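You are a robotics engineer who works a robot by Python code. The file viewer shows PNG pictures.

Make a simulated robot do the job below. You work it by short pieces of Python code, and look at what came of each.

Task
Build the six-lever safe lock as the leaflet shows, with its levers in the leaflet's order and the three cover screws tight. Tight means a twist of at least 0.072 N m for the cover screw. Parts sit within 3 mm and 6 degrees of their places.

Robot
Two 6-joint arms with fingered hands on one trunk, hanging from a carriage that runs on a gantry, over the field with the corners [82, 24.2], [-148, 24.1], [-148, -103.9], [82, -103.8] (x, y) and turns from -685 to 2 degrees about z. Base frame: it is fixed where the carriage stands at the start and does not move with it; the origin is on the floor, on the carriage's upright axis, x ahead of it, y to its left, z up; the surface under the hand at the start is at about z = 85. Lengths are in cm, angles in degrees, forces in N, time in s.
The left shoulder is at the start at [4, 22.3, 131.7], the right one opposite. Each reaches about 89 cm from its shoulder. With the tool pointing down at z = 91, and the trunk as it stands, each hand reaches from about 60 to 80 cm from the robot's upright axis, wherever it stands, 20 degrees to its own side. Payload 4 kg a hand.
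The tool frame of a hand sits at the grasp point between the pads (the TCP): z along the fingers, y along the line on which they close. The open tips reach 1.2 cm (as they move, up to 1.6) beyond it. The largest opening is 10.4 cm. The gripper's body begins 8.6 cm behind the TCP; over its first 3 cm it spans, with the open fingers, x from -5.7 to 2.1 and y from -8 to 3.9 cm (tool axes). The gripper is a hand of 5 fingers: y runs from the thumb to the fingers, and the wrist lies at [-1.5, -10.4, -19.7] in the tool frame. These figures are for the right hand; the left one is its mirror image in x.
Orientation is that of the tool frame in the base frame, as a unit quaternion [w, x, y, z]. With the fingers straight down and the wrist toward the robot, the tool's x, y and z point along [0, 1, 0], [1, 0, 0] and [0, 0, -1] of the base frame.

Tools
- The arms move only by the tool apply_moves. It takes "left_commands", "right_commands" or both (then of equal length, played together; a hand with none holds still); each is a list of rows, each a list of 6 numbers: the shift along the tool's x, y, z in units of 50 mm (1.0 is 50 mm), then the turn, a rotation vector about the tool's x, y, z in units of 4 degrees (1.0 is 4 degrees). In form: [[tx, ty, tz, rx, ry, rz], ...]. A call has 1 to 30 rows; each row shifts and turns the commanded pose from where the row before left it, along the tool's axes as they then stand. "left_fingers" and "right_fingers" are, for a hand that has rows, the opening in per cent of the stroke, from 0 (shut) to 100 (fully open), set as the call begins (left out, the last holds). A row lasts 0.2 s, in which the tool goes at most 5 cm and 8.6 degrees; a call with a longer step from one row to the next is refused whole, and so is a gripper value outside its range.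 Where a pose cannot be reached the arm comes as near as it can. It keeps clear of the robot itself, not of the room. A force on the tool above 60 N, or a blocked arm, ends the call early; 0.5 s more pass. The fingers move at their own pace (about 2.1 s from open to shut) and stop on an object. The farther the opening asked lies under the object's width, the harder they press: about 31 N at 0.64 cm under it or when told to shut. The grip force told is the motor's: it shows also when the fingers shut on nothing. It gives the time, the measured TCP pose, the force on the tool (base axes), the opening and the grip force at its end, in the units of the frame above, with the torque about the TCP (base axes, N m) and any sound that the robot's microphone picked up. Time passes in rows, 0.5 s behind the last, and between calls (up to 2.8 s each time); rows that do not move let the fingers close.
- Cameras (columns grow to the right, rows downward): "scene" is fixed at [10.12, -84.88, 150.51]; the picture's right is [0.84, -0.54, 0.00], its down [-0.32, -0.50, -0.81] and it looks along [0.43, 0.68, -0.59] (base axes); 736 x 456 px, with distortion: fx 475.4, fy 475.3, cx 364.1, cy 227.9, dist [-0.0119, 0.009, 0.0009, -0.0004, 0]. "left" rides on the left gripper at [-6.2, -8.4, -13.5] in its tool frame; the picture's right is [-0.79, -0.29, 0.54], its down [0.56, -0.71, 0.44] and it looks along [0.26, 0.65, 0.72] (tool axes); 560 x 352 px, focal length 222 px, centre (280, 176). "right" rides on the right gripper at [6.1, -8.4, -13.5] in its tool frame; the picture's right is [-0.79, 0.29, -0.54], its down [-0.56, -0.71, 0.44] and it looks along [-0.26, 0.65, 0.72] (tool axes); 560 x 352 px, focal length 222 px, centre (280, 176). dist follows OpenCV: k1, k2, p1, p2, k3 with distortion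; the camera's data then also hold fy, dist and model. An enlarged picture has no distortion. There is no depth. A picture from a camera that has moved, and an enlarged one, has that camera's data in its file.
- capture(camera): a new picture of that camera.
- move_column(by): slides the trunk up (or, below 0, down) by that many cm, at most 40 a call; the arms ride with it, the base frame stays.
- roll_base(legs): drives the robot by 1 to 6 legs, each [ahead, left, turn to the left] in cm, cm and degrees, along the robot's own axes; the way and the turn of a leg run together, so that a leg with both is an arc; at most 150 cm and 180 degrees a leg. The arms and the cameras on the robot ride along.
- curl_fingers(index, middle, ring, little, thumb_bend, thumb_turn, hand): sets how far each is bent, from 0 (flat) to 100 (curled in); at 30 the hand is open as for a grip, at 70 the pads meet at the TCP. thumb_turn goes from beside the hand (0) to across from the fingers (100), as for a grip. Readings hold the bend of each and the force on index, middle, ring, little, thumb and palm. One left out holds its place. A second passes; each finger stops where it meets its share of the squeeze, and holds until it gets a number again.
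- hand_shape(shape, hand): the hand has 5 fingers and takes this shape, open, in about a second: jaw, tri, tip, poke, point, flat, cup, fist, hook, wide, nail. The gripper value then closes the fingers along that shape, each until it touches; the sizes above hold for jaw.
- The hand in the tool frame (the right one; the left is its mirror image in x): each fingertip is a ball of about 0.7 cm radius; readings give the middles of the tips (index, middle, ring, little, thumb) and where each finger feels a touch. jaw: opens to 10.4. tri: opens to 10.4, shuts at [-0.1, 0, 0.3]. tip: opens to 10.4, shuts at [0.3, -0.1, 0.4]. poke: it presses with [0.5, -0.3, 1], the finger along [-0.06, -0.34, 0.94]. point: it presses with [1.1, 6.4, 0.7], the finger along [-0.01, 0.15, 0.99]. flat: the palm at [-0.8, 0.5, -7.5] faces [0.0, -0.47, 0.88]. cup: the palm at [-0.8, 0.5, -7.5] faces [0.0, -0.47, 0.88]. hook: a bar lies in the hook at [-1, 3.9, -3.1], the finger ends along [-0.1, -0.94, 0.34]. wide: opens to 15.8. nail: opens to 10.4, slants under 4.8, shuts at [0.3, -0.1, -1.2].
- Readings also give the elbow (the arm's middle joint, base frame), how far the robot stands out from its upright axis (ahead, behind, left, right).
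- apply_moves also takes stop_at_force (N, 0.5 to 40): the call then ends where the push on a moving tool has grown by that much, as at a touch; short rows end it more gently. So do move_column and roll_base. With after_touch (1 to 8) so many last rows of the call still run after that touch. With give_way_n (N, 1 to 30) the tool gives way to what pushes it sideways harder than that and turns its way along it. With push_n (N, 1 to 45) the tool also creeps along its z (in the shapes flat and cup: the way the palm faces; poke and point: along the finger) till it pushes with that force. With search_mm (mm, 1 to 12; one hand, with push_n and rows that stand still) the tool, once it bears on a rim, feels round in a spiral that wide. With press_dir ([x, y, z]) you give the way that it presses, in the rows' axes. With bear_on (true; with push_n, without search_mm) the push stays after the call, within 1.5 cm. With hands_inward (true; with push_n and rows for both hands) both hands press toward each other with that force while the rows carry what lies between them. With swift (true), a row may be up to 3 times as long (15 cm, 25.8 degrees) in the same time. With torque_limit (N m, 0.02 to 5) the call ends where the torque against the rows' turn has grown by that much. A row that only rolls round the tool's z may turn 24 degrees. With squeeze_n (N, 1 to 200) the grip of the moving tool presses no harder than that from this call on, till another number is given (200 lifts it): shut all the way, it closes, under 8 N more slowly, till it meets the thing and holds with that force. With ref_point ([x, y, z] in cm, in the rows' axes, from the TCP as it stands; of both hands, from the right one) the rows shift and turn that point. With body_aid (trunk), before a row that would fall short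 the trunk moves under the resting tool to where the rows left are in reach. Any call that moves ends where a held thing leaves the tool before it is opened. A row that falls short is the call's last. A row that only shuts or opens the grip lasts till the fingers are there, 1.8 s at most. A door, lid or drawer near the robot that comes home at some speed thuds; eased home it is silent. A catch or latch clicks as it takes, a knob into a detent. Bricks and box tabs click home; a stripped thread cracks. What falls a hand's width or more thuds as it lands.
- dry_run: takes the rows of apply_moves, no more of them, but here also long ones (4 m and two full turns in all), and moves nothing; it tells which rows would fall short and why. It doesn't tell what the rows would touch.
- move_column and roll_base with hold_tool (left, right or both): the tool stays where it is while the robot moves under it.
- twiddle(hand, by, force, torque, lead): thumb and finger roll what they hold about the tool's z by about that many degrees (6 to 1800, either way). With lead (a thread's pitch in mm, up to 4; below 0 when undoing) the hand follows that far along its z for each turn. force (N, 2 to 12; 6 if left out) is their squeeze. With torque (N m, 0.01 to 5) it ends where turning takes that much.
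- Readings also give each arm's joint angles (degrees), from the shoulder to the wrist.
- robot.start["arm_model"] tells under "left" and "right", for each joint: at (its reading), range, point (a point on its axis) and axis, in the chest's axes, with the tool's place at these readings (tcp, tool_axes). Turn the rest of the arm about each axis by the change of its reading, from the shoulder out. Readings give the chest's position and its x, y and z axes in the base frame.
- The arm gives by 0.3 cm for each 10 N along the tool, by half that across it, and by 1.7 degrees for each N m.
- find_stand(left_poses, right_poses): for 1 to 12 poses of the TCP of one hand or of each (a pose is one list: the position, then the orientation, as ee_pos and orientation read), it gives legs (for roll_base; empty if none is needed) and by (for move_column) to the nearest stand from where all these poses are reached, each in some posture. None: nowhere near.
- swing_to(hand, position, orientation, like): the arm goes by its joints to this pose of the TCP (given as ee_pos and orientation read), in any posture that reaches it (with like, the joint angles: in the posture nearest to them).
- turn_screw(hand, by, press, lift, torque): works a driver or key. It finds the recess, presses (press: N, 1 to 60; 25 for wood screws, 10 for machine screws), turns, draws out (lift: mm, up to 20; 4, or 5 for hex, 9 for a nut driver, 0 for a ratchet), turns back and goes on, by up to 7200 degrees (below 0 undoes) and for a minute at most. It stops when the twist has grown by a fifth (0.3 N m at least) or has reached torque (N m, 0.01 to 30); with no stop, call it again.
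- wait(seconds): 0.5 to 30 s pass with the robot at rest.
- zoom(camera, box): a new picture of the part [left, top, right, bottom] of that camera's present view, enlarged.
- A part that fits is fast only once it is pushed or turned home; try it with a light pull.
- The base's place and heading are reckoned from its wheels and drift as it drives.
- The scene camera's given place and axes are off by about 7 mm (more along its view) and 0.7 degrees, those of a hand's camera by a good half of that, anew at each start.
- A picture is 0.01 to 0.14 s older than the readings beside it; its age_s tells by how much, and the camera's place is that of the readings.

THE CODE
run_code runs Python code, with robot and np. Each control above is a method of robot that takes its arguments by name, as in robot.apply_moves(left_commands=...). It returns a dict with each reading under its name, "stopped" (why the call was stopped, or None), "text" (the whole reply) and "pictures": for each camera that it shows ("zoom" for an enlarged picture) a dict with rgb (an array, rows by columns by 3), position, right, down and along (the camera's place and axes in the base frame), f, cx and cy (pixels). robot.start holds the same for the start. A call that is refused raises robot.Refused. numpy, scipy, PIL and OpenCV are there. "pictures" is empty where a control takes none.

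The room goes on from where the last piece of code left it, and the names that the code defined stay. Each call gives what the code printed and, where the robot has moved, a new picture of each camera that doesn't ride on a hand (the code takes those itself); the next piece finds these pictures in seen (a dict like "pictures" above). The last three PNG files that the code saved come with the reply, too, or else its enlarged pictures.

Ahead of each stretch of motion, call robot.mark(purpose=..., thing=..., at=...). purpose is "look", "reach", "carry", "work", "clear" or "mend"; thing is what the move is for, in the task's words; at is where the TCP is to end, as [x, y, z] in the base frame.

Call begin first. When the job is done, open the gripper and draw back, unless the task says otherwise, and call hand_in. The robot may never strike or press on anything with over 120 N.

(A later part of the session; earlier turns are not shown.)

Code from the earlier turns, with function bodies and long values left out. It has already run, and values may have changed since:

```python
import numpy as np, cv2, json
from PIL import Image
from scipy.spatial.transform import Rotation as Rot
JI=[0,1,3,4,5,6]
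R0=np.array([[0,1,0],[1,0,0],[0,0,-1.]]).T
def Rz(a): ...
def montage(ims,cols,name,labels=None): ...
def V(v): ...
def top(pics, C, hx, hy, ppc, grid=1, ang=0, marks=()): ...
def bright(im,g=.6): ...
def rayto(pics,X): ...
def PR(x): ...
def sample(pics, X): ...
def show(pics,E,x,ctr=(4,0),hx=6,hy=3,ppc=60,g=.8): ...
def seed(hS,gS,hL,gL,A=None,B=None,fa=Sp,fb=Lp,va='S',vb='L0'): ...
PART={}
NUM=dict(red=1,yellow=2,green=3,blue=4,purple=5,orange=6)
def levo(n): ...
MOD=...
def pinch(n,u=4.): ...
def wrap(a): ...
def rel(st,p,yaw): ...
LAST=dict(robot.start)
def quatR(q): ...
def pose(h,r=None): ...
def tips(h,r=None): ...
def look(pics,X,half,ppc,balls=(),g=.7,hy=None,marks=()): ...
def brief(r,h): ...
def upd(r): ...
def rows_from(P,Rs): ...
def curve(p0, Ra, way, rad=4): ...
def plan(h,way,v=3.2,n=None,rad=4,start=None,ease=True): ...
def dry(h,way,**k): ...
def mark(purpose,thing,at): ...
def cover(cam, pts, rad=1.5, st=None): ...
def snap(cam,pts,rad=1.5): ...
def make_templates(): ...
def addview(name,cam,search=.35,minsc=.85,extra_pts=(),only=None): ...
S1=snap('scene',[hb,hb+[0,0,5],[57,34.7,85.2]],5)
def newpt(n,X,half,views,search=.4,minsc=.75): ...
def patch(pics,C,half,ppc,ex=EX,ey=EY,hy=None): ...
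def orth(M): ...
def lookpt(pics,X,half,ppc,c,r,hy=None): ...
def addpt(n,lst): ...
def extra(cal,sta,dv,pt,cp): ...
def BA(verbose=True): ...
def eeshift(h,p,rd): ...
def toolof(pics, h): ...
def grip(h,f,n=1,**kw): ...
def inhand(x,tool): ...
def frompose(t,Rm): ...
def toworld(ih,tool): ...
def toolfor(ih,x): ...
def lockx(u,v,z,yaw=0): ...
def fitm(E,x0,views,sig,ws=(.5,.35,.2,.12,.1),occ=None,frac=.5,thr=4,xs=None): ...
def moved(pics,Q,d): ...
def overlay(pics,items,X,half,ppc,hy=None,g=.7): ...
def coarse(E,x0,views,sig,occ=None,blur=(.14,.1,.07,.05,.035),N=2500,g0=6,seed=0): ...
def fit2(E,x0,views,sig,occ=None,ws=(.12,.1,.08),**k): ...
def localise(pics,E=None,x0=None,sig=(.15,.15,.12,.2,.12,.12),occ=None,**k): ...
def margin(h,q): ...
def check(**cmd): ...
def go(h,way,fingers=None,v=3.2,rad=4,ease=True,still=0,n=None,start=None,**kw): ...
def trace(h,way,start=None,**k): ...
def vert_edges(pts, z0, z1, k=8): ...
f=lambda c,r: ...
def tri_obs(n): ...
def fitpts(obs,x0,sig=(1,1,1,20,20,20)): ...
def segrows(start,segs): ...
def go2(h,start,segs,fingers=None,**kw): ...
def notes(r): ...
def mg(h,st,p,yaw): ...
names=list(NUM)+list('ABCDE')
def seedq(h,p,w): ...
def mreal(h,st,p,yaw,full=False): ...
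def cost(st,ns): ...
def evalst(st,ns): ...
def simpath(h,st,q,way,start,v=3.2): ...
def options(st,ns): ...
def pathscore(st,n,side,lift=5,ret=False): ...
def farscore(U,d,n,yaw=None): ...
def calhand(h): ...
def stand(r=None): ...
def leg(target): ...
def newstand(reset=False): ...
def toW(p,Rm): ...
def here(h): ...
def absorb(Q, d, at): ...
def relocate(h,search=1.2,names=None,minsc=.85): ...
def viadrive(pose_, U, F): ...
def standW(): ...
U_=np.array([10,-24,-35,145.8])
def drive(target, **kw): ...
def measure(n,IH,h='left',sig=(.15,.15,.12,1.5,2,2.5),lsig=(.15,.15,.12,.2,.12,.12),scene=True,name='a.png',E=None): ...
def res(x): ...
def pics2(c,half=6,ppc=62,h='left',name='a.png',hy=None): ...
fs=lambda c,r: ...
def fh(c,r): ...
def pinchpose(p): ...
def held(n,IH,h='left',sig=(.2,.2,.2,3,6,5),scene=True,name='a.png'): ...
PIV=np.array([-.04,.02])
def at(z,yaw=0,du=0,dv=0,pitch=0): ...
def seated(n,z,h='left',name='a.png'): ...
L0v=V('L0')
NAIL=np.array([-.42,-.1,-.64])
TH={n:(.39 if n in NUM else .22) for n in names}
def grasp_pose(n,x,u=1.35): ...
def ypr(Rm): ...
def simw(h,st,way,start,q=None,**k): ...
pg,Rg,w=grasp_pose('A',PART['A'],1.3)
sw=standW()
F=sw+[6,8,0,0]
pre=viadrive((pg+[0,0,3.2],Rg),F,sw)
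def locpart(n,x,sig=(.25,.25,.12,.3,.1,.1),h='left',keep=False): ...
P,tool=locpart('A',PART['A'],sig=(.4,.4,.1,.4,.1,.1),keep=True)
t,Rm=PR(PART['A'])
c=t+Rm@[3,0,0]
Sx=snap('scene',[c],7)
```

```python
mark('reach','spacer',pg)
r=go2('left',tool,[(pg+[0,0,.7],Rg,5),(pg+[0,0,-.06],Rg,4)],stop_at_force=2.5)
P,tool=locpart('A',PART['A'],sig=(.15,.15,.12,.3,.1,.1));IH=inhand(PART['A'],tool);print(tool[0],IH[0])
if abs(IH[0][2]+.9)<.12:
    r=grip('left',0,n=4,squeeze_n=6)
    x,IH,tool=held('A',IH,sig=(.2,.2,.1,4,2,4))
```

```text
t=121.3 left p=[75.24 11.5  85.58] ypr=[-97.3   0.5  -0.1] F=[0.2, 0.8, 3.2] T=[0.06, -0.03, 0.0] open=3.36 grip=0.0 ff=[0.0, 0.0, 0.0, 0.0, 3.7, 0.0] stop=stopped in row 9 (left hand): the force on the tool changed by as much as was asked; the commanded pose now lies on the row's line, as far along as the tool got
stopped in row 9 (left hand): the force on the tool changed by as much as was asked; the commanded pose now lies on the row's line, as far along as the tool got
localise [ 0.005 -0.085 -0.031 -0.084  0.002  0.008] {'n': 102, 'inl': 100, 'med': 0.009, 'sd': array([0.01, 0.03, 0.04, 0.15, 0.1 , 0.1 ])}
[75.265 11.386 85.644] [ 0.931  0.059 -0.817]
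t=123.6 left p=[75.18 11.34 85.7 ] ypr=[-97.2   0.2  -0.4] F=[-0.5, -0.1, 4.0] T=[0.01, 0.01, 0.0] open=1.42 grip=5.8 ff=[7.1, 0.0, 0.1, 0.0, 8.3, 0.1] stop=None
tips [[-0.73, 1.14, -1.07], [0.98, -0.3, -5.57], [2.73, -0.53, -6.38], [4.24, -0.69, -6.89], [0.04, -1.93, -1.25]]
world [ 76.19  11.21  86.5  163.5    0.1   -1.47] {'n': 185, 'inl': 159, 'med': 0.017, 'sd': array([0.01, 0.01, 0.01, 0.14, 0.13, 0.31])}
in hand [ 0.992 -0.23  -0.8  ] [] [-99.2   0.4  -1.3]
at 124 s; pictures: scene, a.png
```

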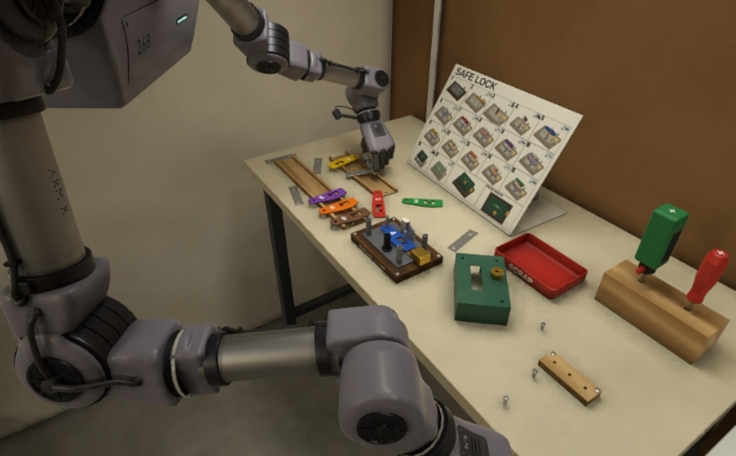

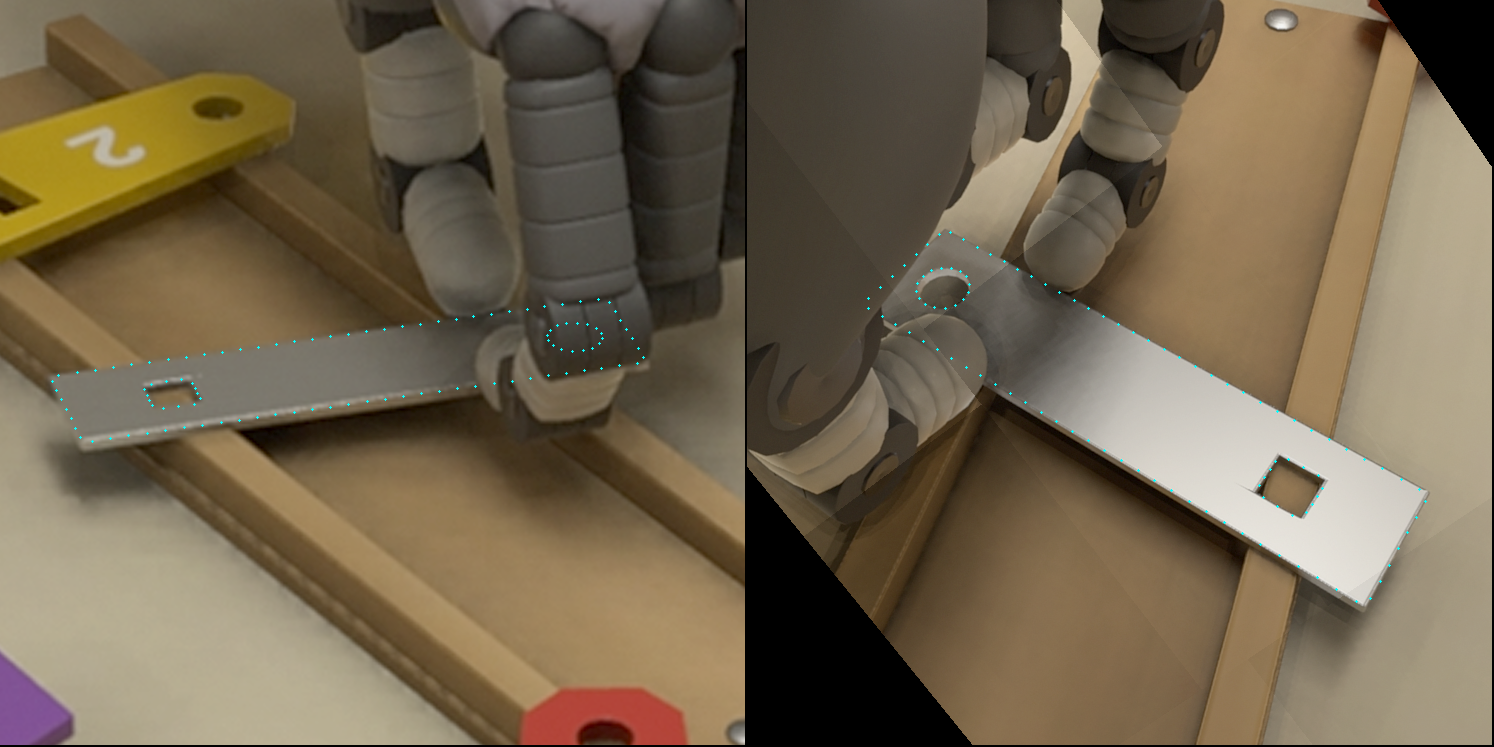

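```python
mark('carry','spacer',tool[0]+[0,0,2.4])
r=go2('left',tool,[(tool[0]+[0,0,2.4],tool[1],3)],fingers=0,squeeze_n=7);print(r['left_fingertips'])
x,IH,tool=held('A',IH)
```

```text
t=124.7 left p=[75.15 11.37 88.14] ypr=[-97.2   0.2  -0.2] F=[0.3, -0.3, -0.1] T=[-0.02, -0.01, -0.01] open=1.3 grip=3.0 ff=[3.5, 0.0, 0.1, 0.1, 3.5, 0.0] stop=None
[[-0.73, 1.12, -1.12], [0.99, -0.47, -5.5], [2.78, -0.62, -6.27], [4.24, -0.8, -6.88], [0.03, -1.91, -1.17]]
world [ 76.19  11.38  88.9  163.52  17.85   0.4 ] {'n': 171, 'inl': 149, 'med': 0.014, 'sd': array([0.01, 0.01, 0.02, 0.16, 0.19, 0.41])}
in hand [ 0.956 -0.19  -0.942] [] [-99.3  18.2   0.7]
at 125 s; pictures: scene, a.png
```

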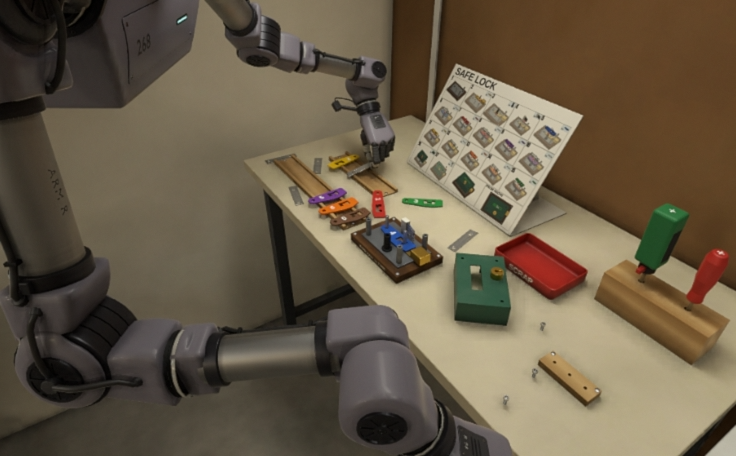

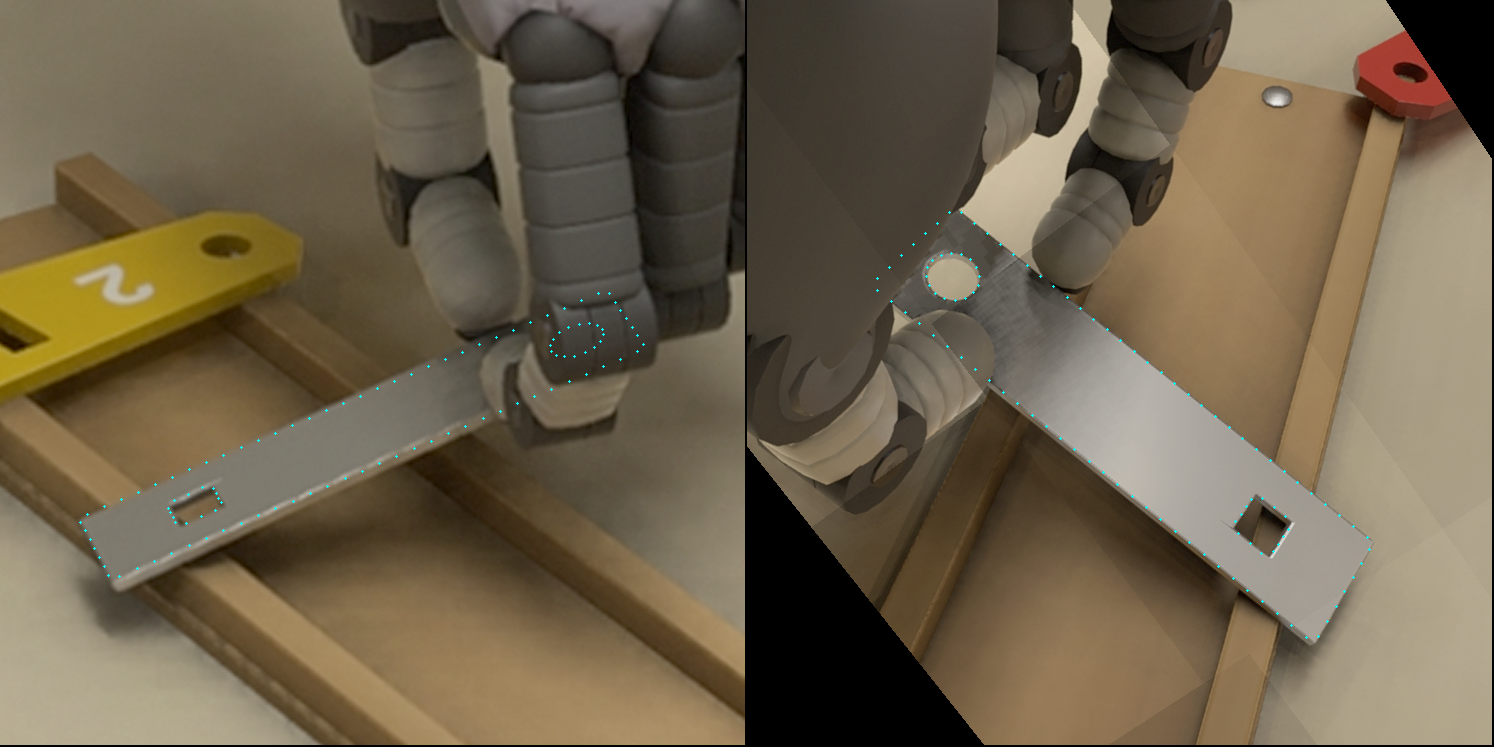

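```python
mark('mend','spacer',tool[0]+[0,0,-2.3])
r=go2('left',tool,[(tool[0]+[0,0,-2.25],tool[1],5)],stop_at_force=2.5)
r=grip('left',32)
t,Rm=PR(PART['A']);P=snap('left',[t+Rm@[u,0,0] for u in(0,3,6,9)],3);Sx=snap('scene',[t+Rm@[4,0,0]],7);tool=toolof(P,'left')
x,info=fit2(MOD['A'],PART['A'],[P,Sx],[.3,.3,.05,3,.3,.3]);print(x,info);x[4:]=0;PART['A']=x
P,tool=locpart('A',x,sig=(.15,.15,.12,.3,.1,.1))
pg,Rg,w=grasp_pose('A',x,3.85);pg=pg-[0,0,.12]
mark('mend','spacer',pg)
r=go2('left',tool,[((tool[0]*2+pg)/3+[0,0,.2],Rg,3),(pg+[0,0,.2],Rg,4),(pg,Rg,2)],stop_at_force=2.5)
P,tool=locpart('A',x,sig=(.15,.15,.12,.3,.1,.1));IH=inhand(x,tool);print(tool[0],IH[0])
montage([overlay(v,[(MOD['A'],x)],t+Rm@[4,0,0],6,62) for v in (snap('scene',[t+Rm@[4,0,0]],7),P)],2,'a.png')
```

```text
t=126.6 left p=[74.98 11.44 85.82] ypr=[-97.2   0.2  -0.4] F=[0.1, 0.0, 0.4] T=[0.04, 0.01, 0.0] open=1.31 grip=3.4 ff=[3.9, 0.0, 0.0, 0.1, 3.6, 0.1] stop=stopped in row 5 (left hand): the force on the tool changed by as much as was asked; the commanded pose now lies on the row's line, as far along as the tool got
stopped in row 5 (left hand): the force on the tool changed by as much as was asked; the commanded pose now lies on the row's line, as far along as the tool got
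t=128.7 left p=[75.27 11.49 85.8 ] ypr=[-97.3   0.2  -0.4] F=[-0.6, 0.3, 0.3] T=[0.01, -0.04, -0.01] open=3.43 grip=0.0 ff=[0.0, 0.0, 0.0, 0.1, 0.0, 0.1] stop=None
tips [[-0.83, 2.37, -1.26], [1.05, -0.39, -4.69], [2.6, -0.64, -5.45], [4.18, -0.88, -6.17], [0.01, -2.52, -1.33]]
[ 76.237  11.268  86.486 163.331  -0.065   0.151] {'n': 177, 'inl': 145, 'med': 0.013, 'sd': array([0.01, 0.01, 0.01, 0.14, 0.11, 0.21])}
localise [ 0.012 -0.02  -0.024  0.023 -0.003  0.006] {'n': 102, 'inl': 97, 'med': 0.011, 'sd': array([0.01, 0.03, 0.04, 0.15, 0.1 , 0.1 ])}
t=130.7 left p=[72.88 12.3  85.56] ypr=[-96.7   0.1   0.2] F=[0.7, 0.0, 0.6] T=[-0.02, 0.03, -0.01] open=3.43 grip=0.1 ff=[0.1, 0.0, 0.1, 0.1, 0.0, 0.1] stop=None
localise [-0.227  0.049 -0.042  0.051  0.003  0.003] {'n': 66, 'inl': 65, 'med': 0.008, 'sd': array([0.02, 0.05, 0.07, 0.2 , 0.1 , 0.1 ])}
[73.02  12.05  85.468] [ 3.29   0.4   -1.006]
at 131 s; pictures: scene, a.png
```

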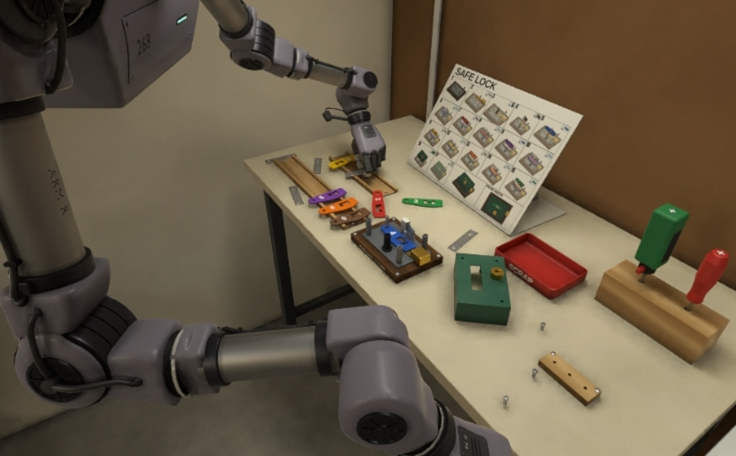

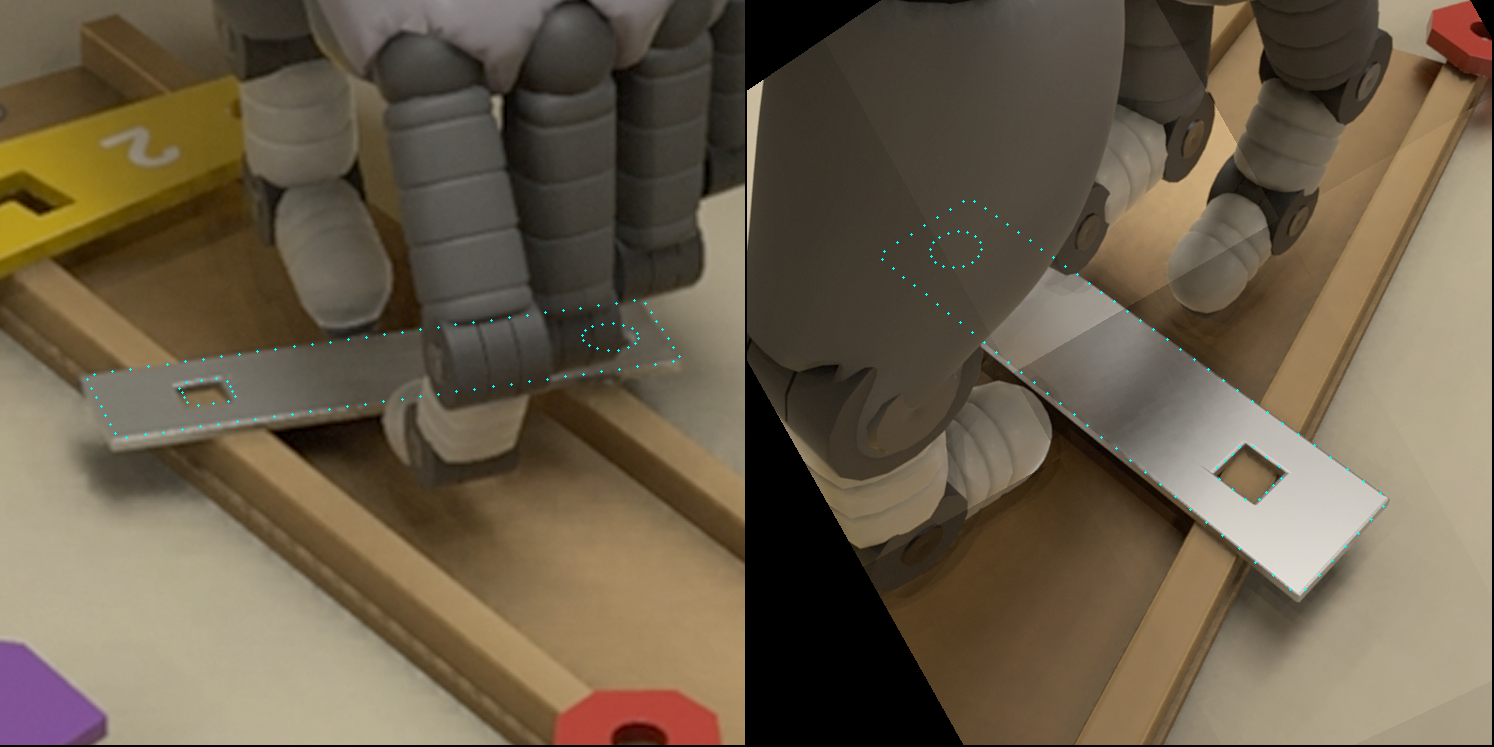

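```python
mark('reach','spacer',pg)
r=grip('left',0,n=4,squeeze_n=5)
mark('carry','spacer',tool[0]+[0,0,2.4])
r=go2('left',tool,[(tool[0]+[0,0,2.4],tool[1],3)]);print(r['left_fingertips'])
x,IH,tool=held('A',IH)
```

```text
t=132.6 left p=[72.94 12.27 85.51] ypr=[-96.7   0.1   0.1] F=[-0.9, -0.3, 3.5] T=[0.02, 0.04, 0.01] open=1.56 grip=5.0 ff=[6.8, 0.1, 0.0, 0.1, 5.3, 0.0] stop=None
tips [[-0.62, 1.2, -1.17], [1.04, -0.38, -5.45], [2.64, -0.68, -6.26], [4.19, -0.9, -6.75], [0.0, -1.83, -1.31]]
t=133.7 left p=[72.91 12.25 87.82] ypr=[-96.8  -0.2   0.1] F=[0.6, 0.1, -1.1] T=[-0.01, -0.02, 0.0] open=1.51 grip=5.4 ff=[5.1, 0.0, 0.0, 0.0, 4.0, 0.0] stop=None
[[-0.62, 1.2, -1.17], [1.01, -0.33, -5.72], [2.67, -0.44, -6.34], [4.42, -0.74, -6.89], [0.0, -1.83, -1.31]]
world [ 76.18  11.49  88.77 162.39   2.06   1.22] {'n': 152, 'inl': 129, 'med': 0.019, 'sd': array([0.01, 0.02, 0.01, 0.21, 0.14, 0.34])}
in hand [ 3.32   0.341 -1.036] [] [-101.     2.     0.9]
at 134 s; pictures: scene, a.png
```

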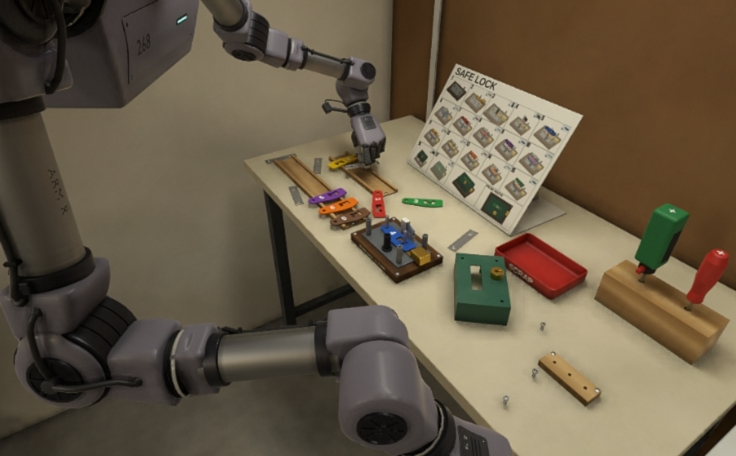

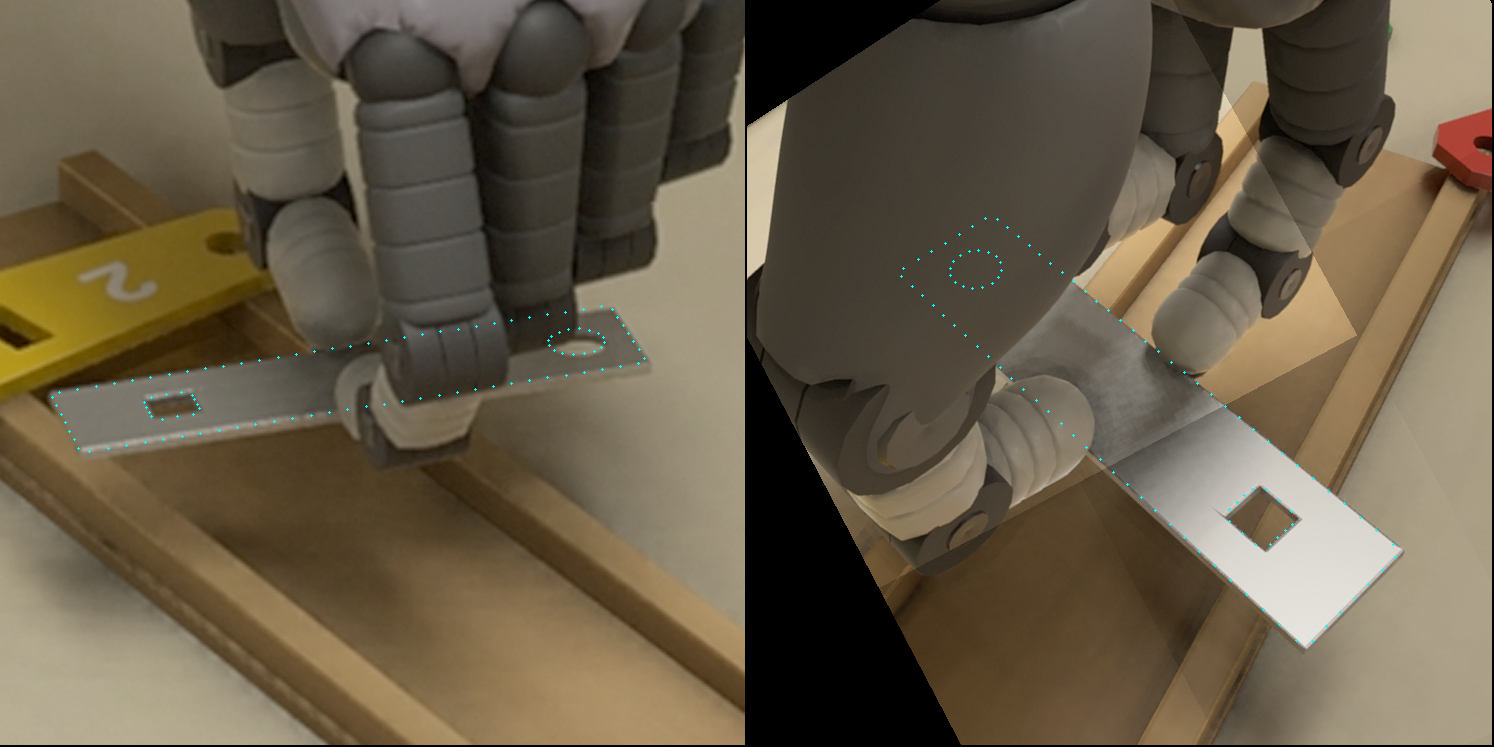

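```python
def at(z,yaw=0,du=0,dv=0,pitch=0,roll=0):
    xt=lockx(PIV[0]+du,PIV[1]+dv,z,yaw);xt[4]=pitch;xt[5]=roll;return toolfor(IH,xt)
def carry(n,lift=2.0,v=3.0,hz=1.5):
    tool=here('left');hov=at(4.15+hz+TH[n]);zt=hov[0][2]+1.6
    y0=ypr(tool[1])[0];sw=standW();y1=ypr(hov[1])[0];ye=y0+wrap(y1-sw[2])-wrap(y0-sw[2])
    d=hov[0]-tool[0];d[2]=0;d/=np.linalg.norm(d)
    Rm_=Rz(.12*(ye-y0))@tool[1]
    way=[(np.r_[tool[0][:2]+d[:2]*1.0,zt],Rm_,y0+.12*(ye-y0)),(np.r_[hov[0][:2]-d[:2]*.5,zt],hov[1],ye),hov+(ye,)]
    print('path',simw('left',sw,way,tool))
    return go('left',way,start=tool,v=v,rad=3)
mark('carry','spacer',at(4.1)[0])
r=drive(U_)
r=carry('A');print(r['left_fingertips'])
x,tool,P,Sx=measure('A',IH,sig=(.15,.15,.12,2,3,3),lsig=(.3,.3,.12,.3,.12,.12));print(inhand(x,tool)[0],Rot.from_matrix(R0@inhand(x,tool)[1]).as_euler('ZYX',degrees=True))
```

```text
drive [ 10.12  -23.837 -34.978 145.8  ] None []
path (array([-12.,   1., 104., -25., -67.,  52.]), np.float64(10.9), 26, 22)
t=139.1 left p=[ 61.66 -18.38  92.4 ] ypr=[10.7  1.1 -1.8] F=[0.4, 0.3, -0.5] T=[0.01, -0.01, 0.02] open=1.38 grip=4.7 ff=[4.4, 0.0, 0.1, 0.0, 4.4, 0.0] stop=None

[[-0.62, 1.2, -1.17], [1.01, -0.33, -5.72], [2.67, -0.44, -6.34], [4.42, -0.74, -6.89], [-0.04, -1.9, -1.1]]
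localise [-0.055 -0.096 -0.116 -0.041  0.029  0.055] {'n': 236, 'inl': 209, 'med': 0.011, 'sd': array([0.01, 0.01, 0.02, 0.07, 0.1 , 0.09])}
hole [-0.06 -0.14  5.94] stump hole [6.67 0.16 5.33] ypr [2.5 5.2 3.2] {'n': 143, 'inl': 136, 'med': 0.008, 'sd': array([0.03, 0.02, 0.04, 0.27, 0.32, 0.6 ])}
[ 3.308  0.237 -0.971] [-98.558   7.125   3.958]
at 139 s; pictures: scene, a.png
```

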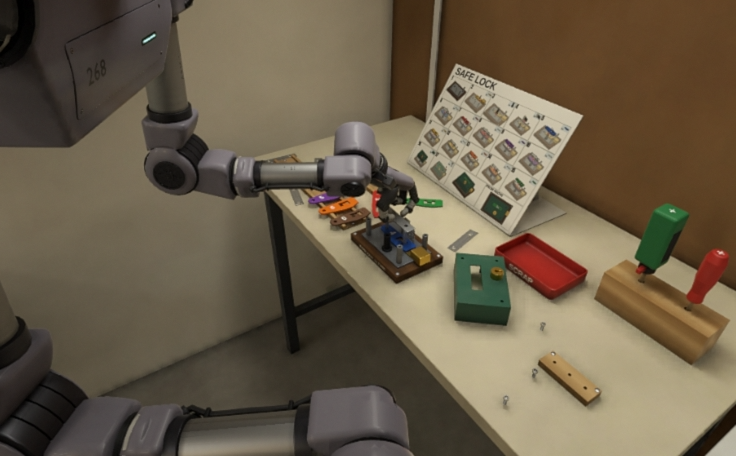

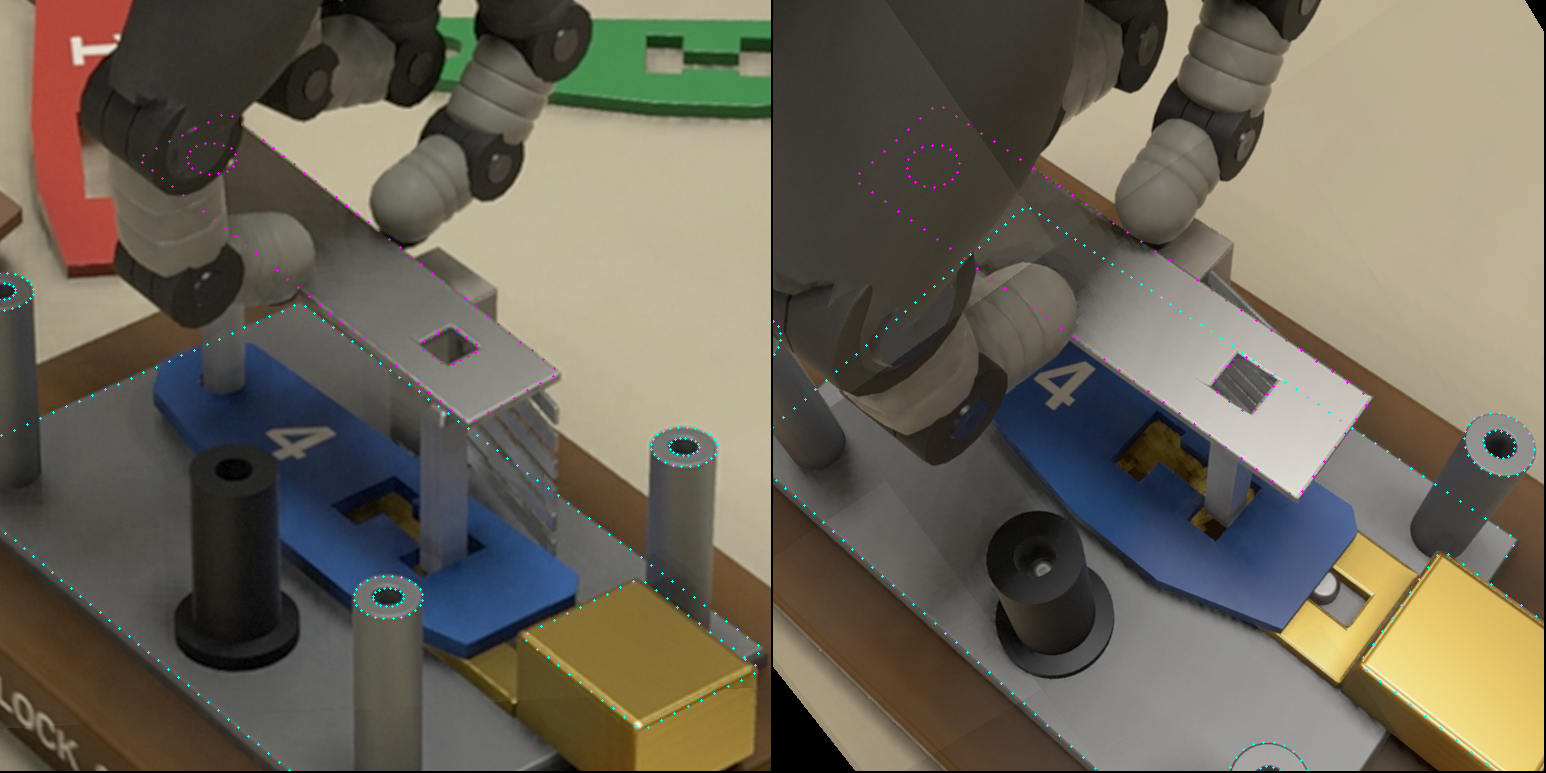

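```python
import inspect
IH=inhand(x,tool)
x,tool,P,Sx=measure('A',IH)
IH=inhand(x,tool);print(IH[0], tool[0], standW())
```

```text
localise [ 0.006  0.002 -0.118 -0.008  0.02   0.05 ] {'n': 239, 'inl': 214, 'med': 0.011, 'sd': array([0.01, 0.01, 0.02, 0.06, 0.09, 0.09])}
hole [-0.06 -0.16  5.96] stump hole [6.67 0.16 5.33] ypr [2.7 5.3 3.3] {'n': 143, 'inl': 136, 'med': 0.007, 'sd': array([0.03, 0.02, 0.04, 0.26, 0.3 , 0.59])}
[ 3.309  0.223 -0.982] [ 61.735 -18.34   92.499] [ 10.175 -23.795 -34.936 145.8  ]
at 139 s; pictures: a.png
```

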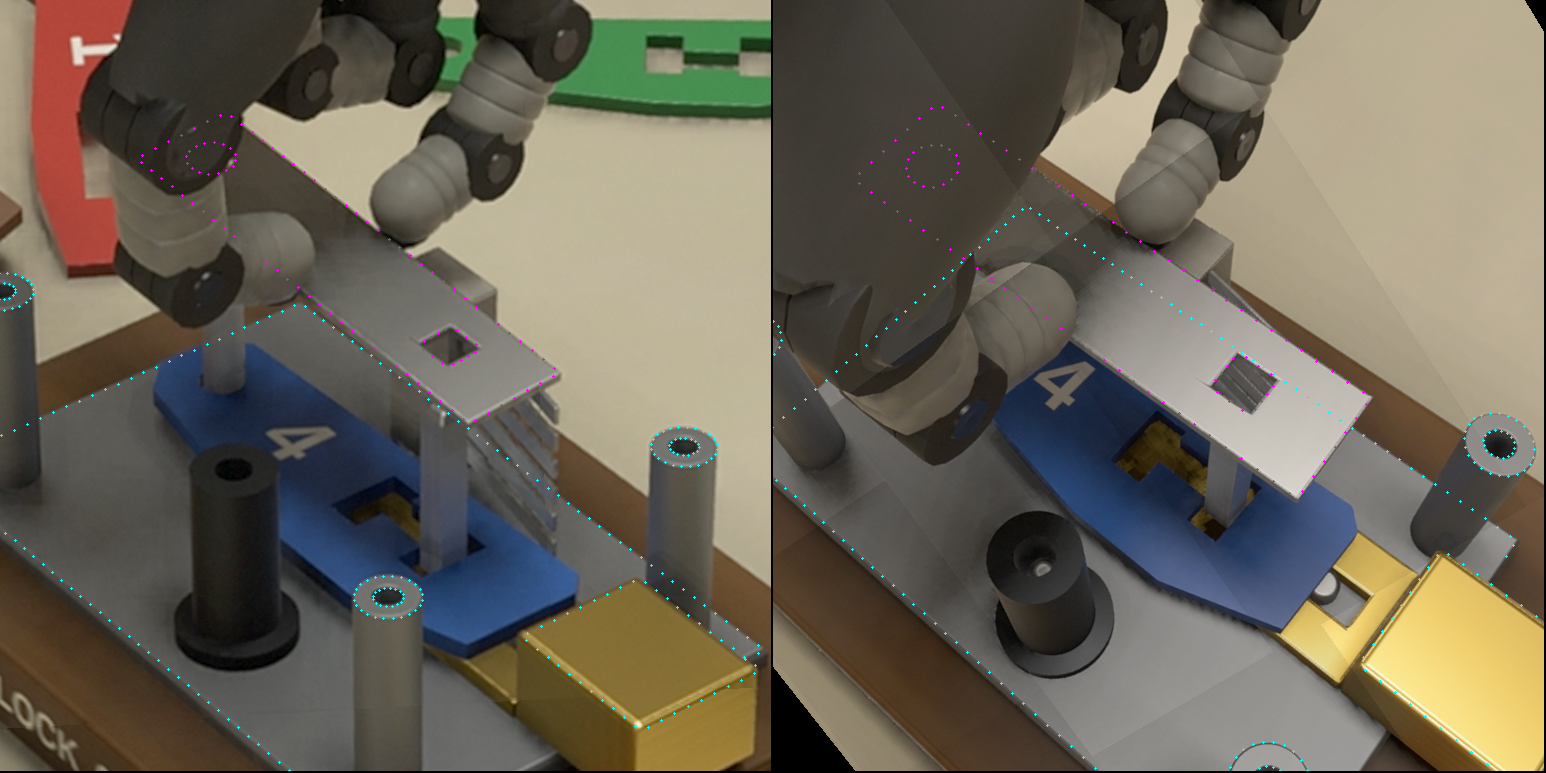

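```python
tg=at(4.55)
mark('carry','spacer',at(4.05)[0])
r=go2('left',tool,[at(5.0)+(3,),tg+(2,)],stop_at_force=2.5)
x,tool,P,Sx=measure('A',IH)
I2=inhand(x,tool);print(I2[0],Rot.from_matrix(R0@I2[1]).as_euler('ZYX',degrees=True).round(1))
```

```text
t=140.5 left p=[ 61.7  -18.28  91.4 ] ypr=[ 7.9  5.2 -6.3] F=[0.8, -0.2, 0.4] T=[0.02, 0.0, -0.03] open=1.38 grip=4.5 ff=[4.4, 0.1, 0.0, 0.1, 4.5, 0.0] stop=None
localise [ 0.061 -0.015 -0.107  0.019  0.02   0.005] {'n': 254, 'inl': 220, 'med': 0.013, 'sd': array([0.01, 0.01, 0.02, 0.06, 0.1 , 0.09])}
hole [-0.15 -0.03  4.68] stump hole [ 6.62 -0.02  4.55] ypr [ 0.1  1.1 -0.2] {'n': 154, 'inl': 140, 'med': 0.007, 'sd': array([0.02, 0.02, 0.02, 0.2 , 0.2 , 0.52])}
[ 3.303  0.186 -1.067] [-98.1   8.2   4. ]
at 141 s; pictures: scene, a.png
```

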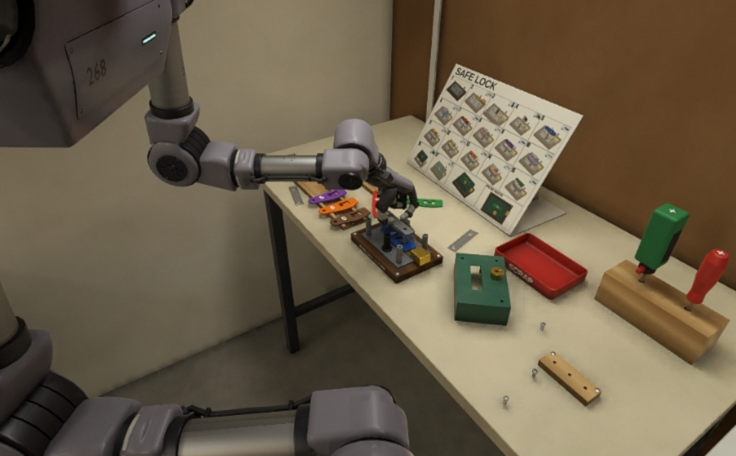

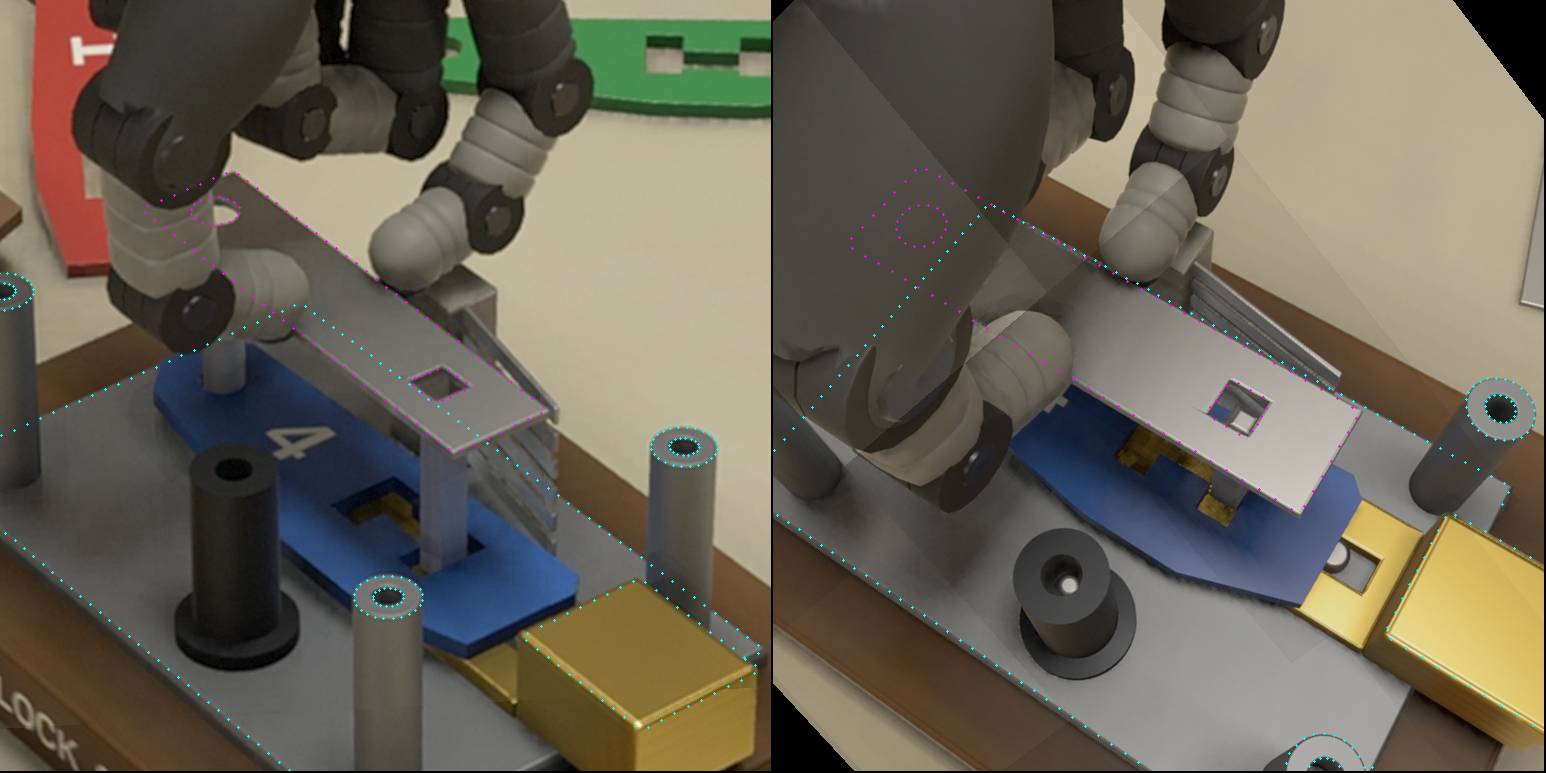

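```python
IH=I2
r=go2('left',tool,[at(4.45)+(1,),at(4.0)+(3,)],stop_at_force=2.0)
x,tool,P,Sx=measure('A',IH)
I2=inhand(x,tool);print(I2[0],Rot.from_matrix(R0@I2[1]).as_euler('ZYX',degrees=True).round(1))
```

```text
t=141.8 left p=[ 61.63 -18.43  90.73] ypr=[ 8.   5.1 -7.5] F=[-0.5, 0.1, 0.8] T=[0.01, -0.01, -0.04] open=1.37 grip=4.7 ff=[5.3, 0.0, 0.0, 0.0, 4.9, 0.0] stop=None
localise [ 0.047 -0.066 -0.217 -0.021  0.057  0.051] {'n': 254, 'inl': 229, 'med': 0.012, 'sd': array([0.01, 0.01, 0.02, 0.06, 0.1 , 0.09])}
hole [-0.01 -0.02  4.08] stump hole [ 6.76 -0.09  3.99] ypr [-0.6  0.7  0.6] {'n': 155, 'inl': 140, 'med': 0.006, 'sd': array([0.02, 0.02, 0.02, 0.2 , 0.2 , 0.53])}
[ 3.311  0.19  -1.137] [-98.8   9.    4.5]
at 142 s; pictures: scene, a.png
```

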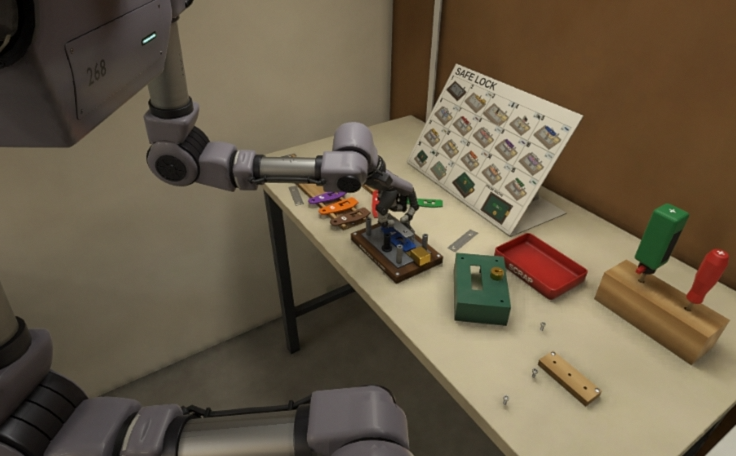

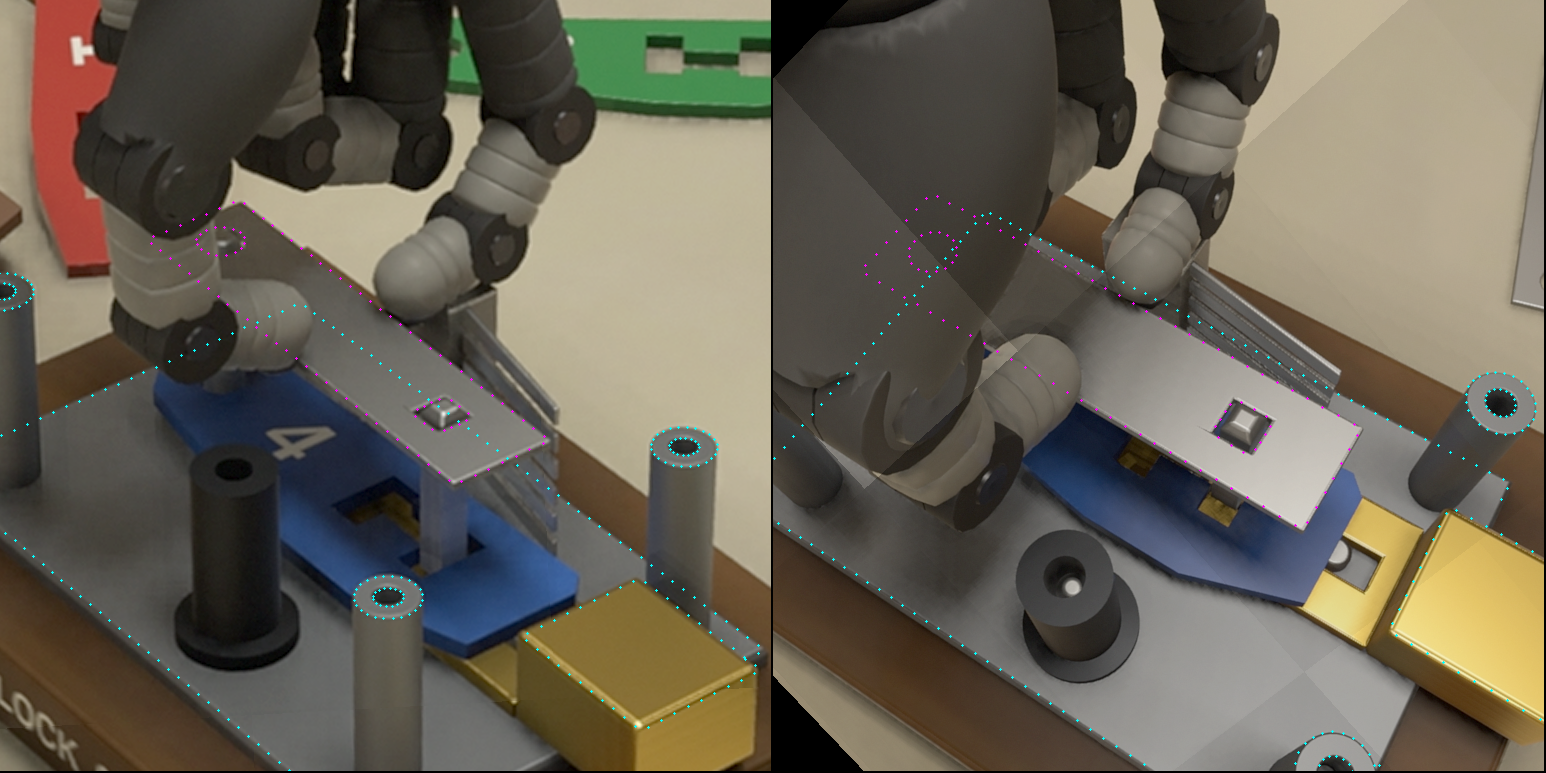

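```python
mark('clear','spacer',tool[0])
r=grip('left',34)
xs,tool=seated('A',1.08)
```

```text
t=143.6 left p=[ 61.1  -18.45  90.67] ypr=[ 7.7  5.2 -7.5] F=[-12.6, -0.5, 4.5] T=[0.0, -0.2, -0.12] open=3.43 grip=0.2 ff=[14.6, 0.0, 0.0, 0.0, 0.0, 0.0] stop=None
tips [[-0.78, 1.98, -1.38], [1.03, -0.33, -4.78], [2.62, -0.69, -5.59], [4.22, -1.0, -6.24], [0.04, -2.53, -1.27]]
localise [ 0.066 -0.089 -0.084  0.006  0.042  0.015] {'n': 227, 'inl': 193, 'med': 0.013, 'sd': array([0.01, 0.01, 0.02, 0.07, 0.1 , 0.09])}
want z 1.08 hole [-0.12  0.03  0.7 ] stump hole [ 6.64 -0.05  0.87] ypr [-0.7 -1.4 -0.3] {'n': 95, 'inl': 65, 'med': 0.027, 'sd': array([0.03, 0.03, 0.03, 0.29, 0.22, 0.88])}
at 144 s; pictures: scene, a.png
```

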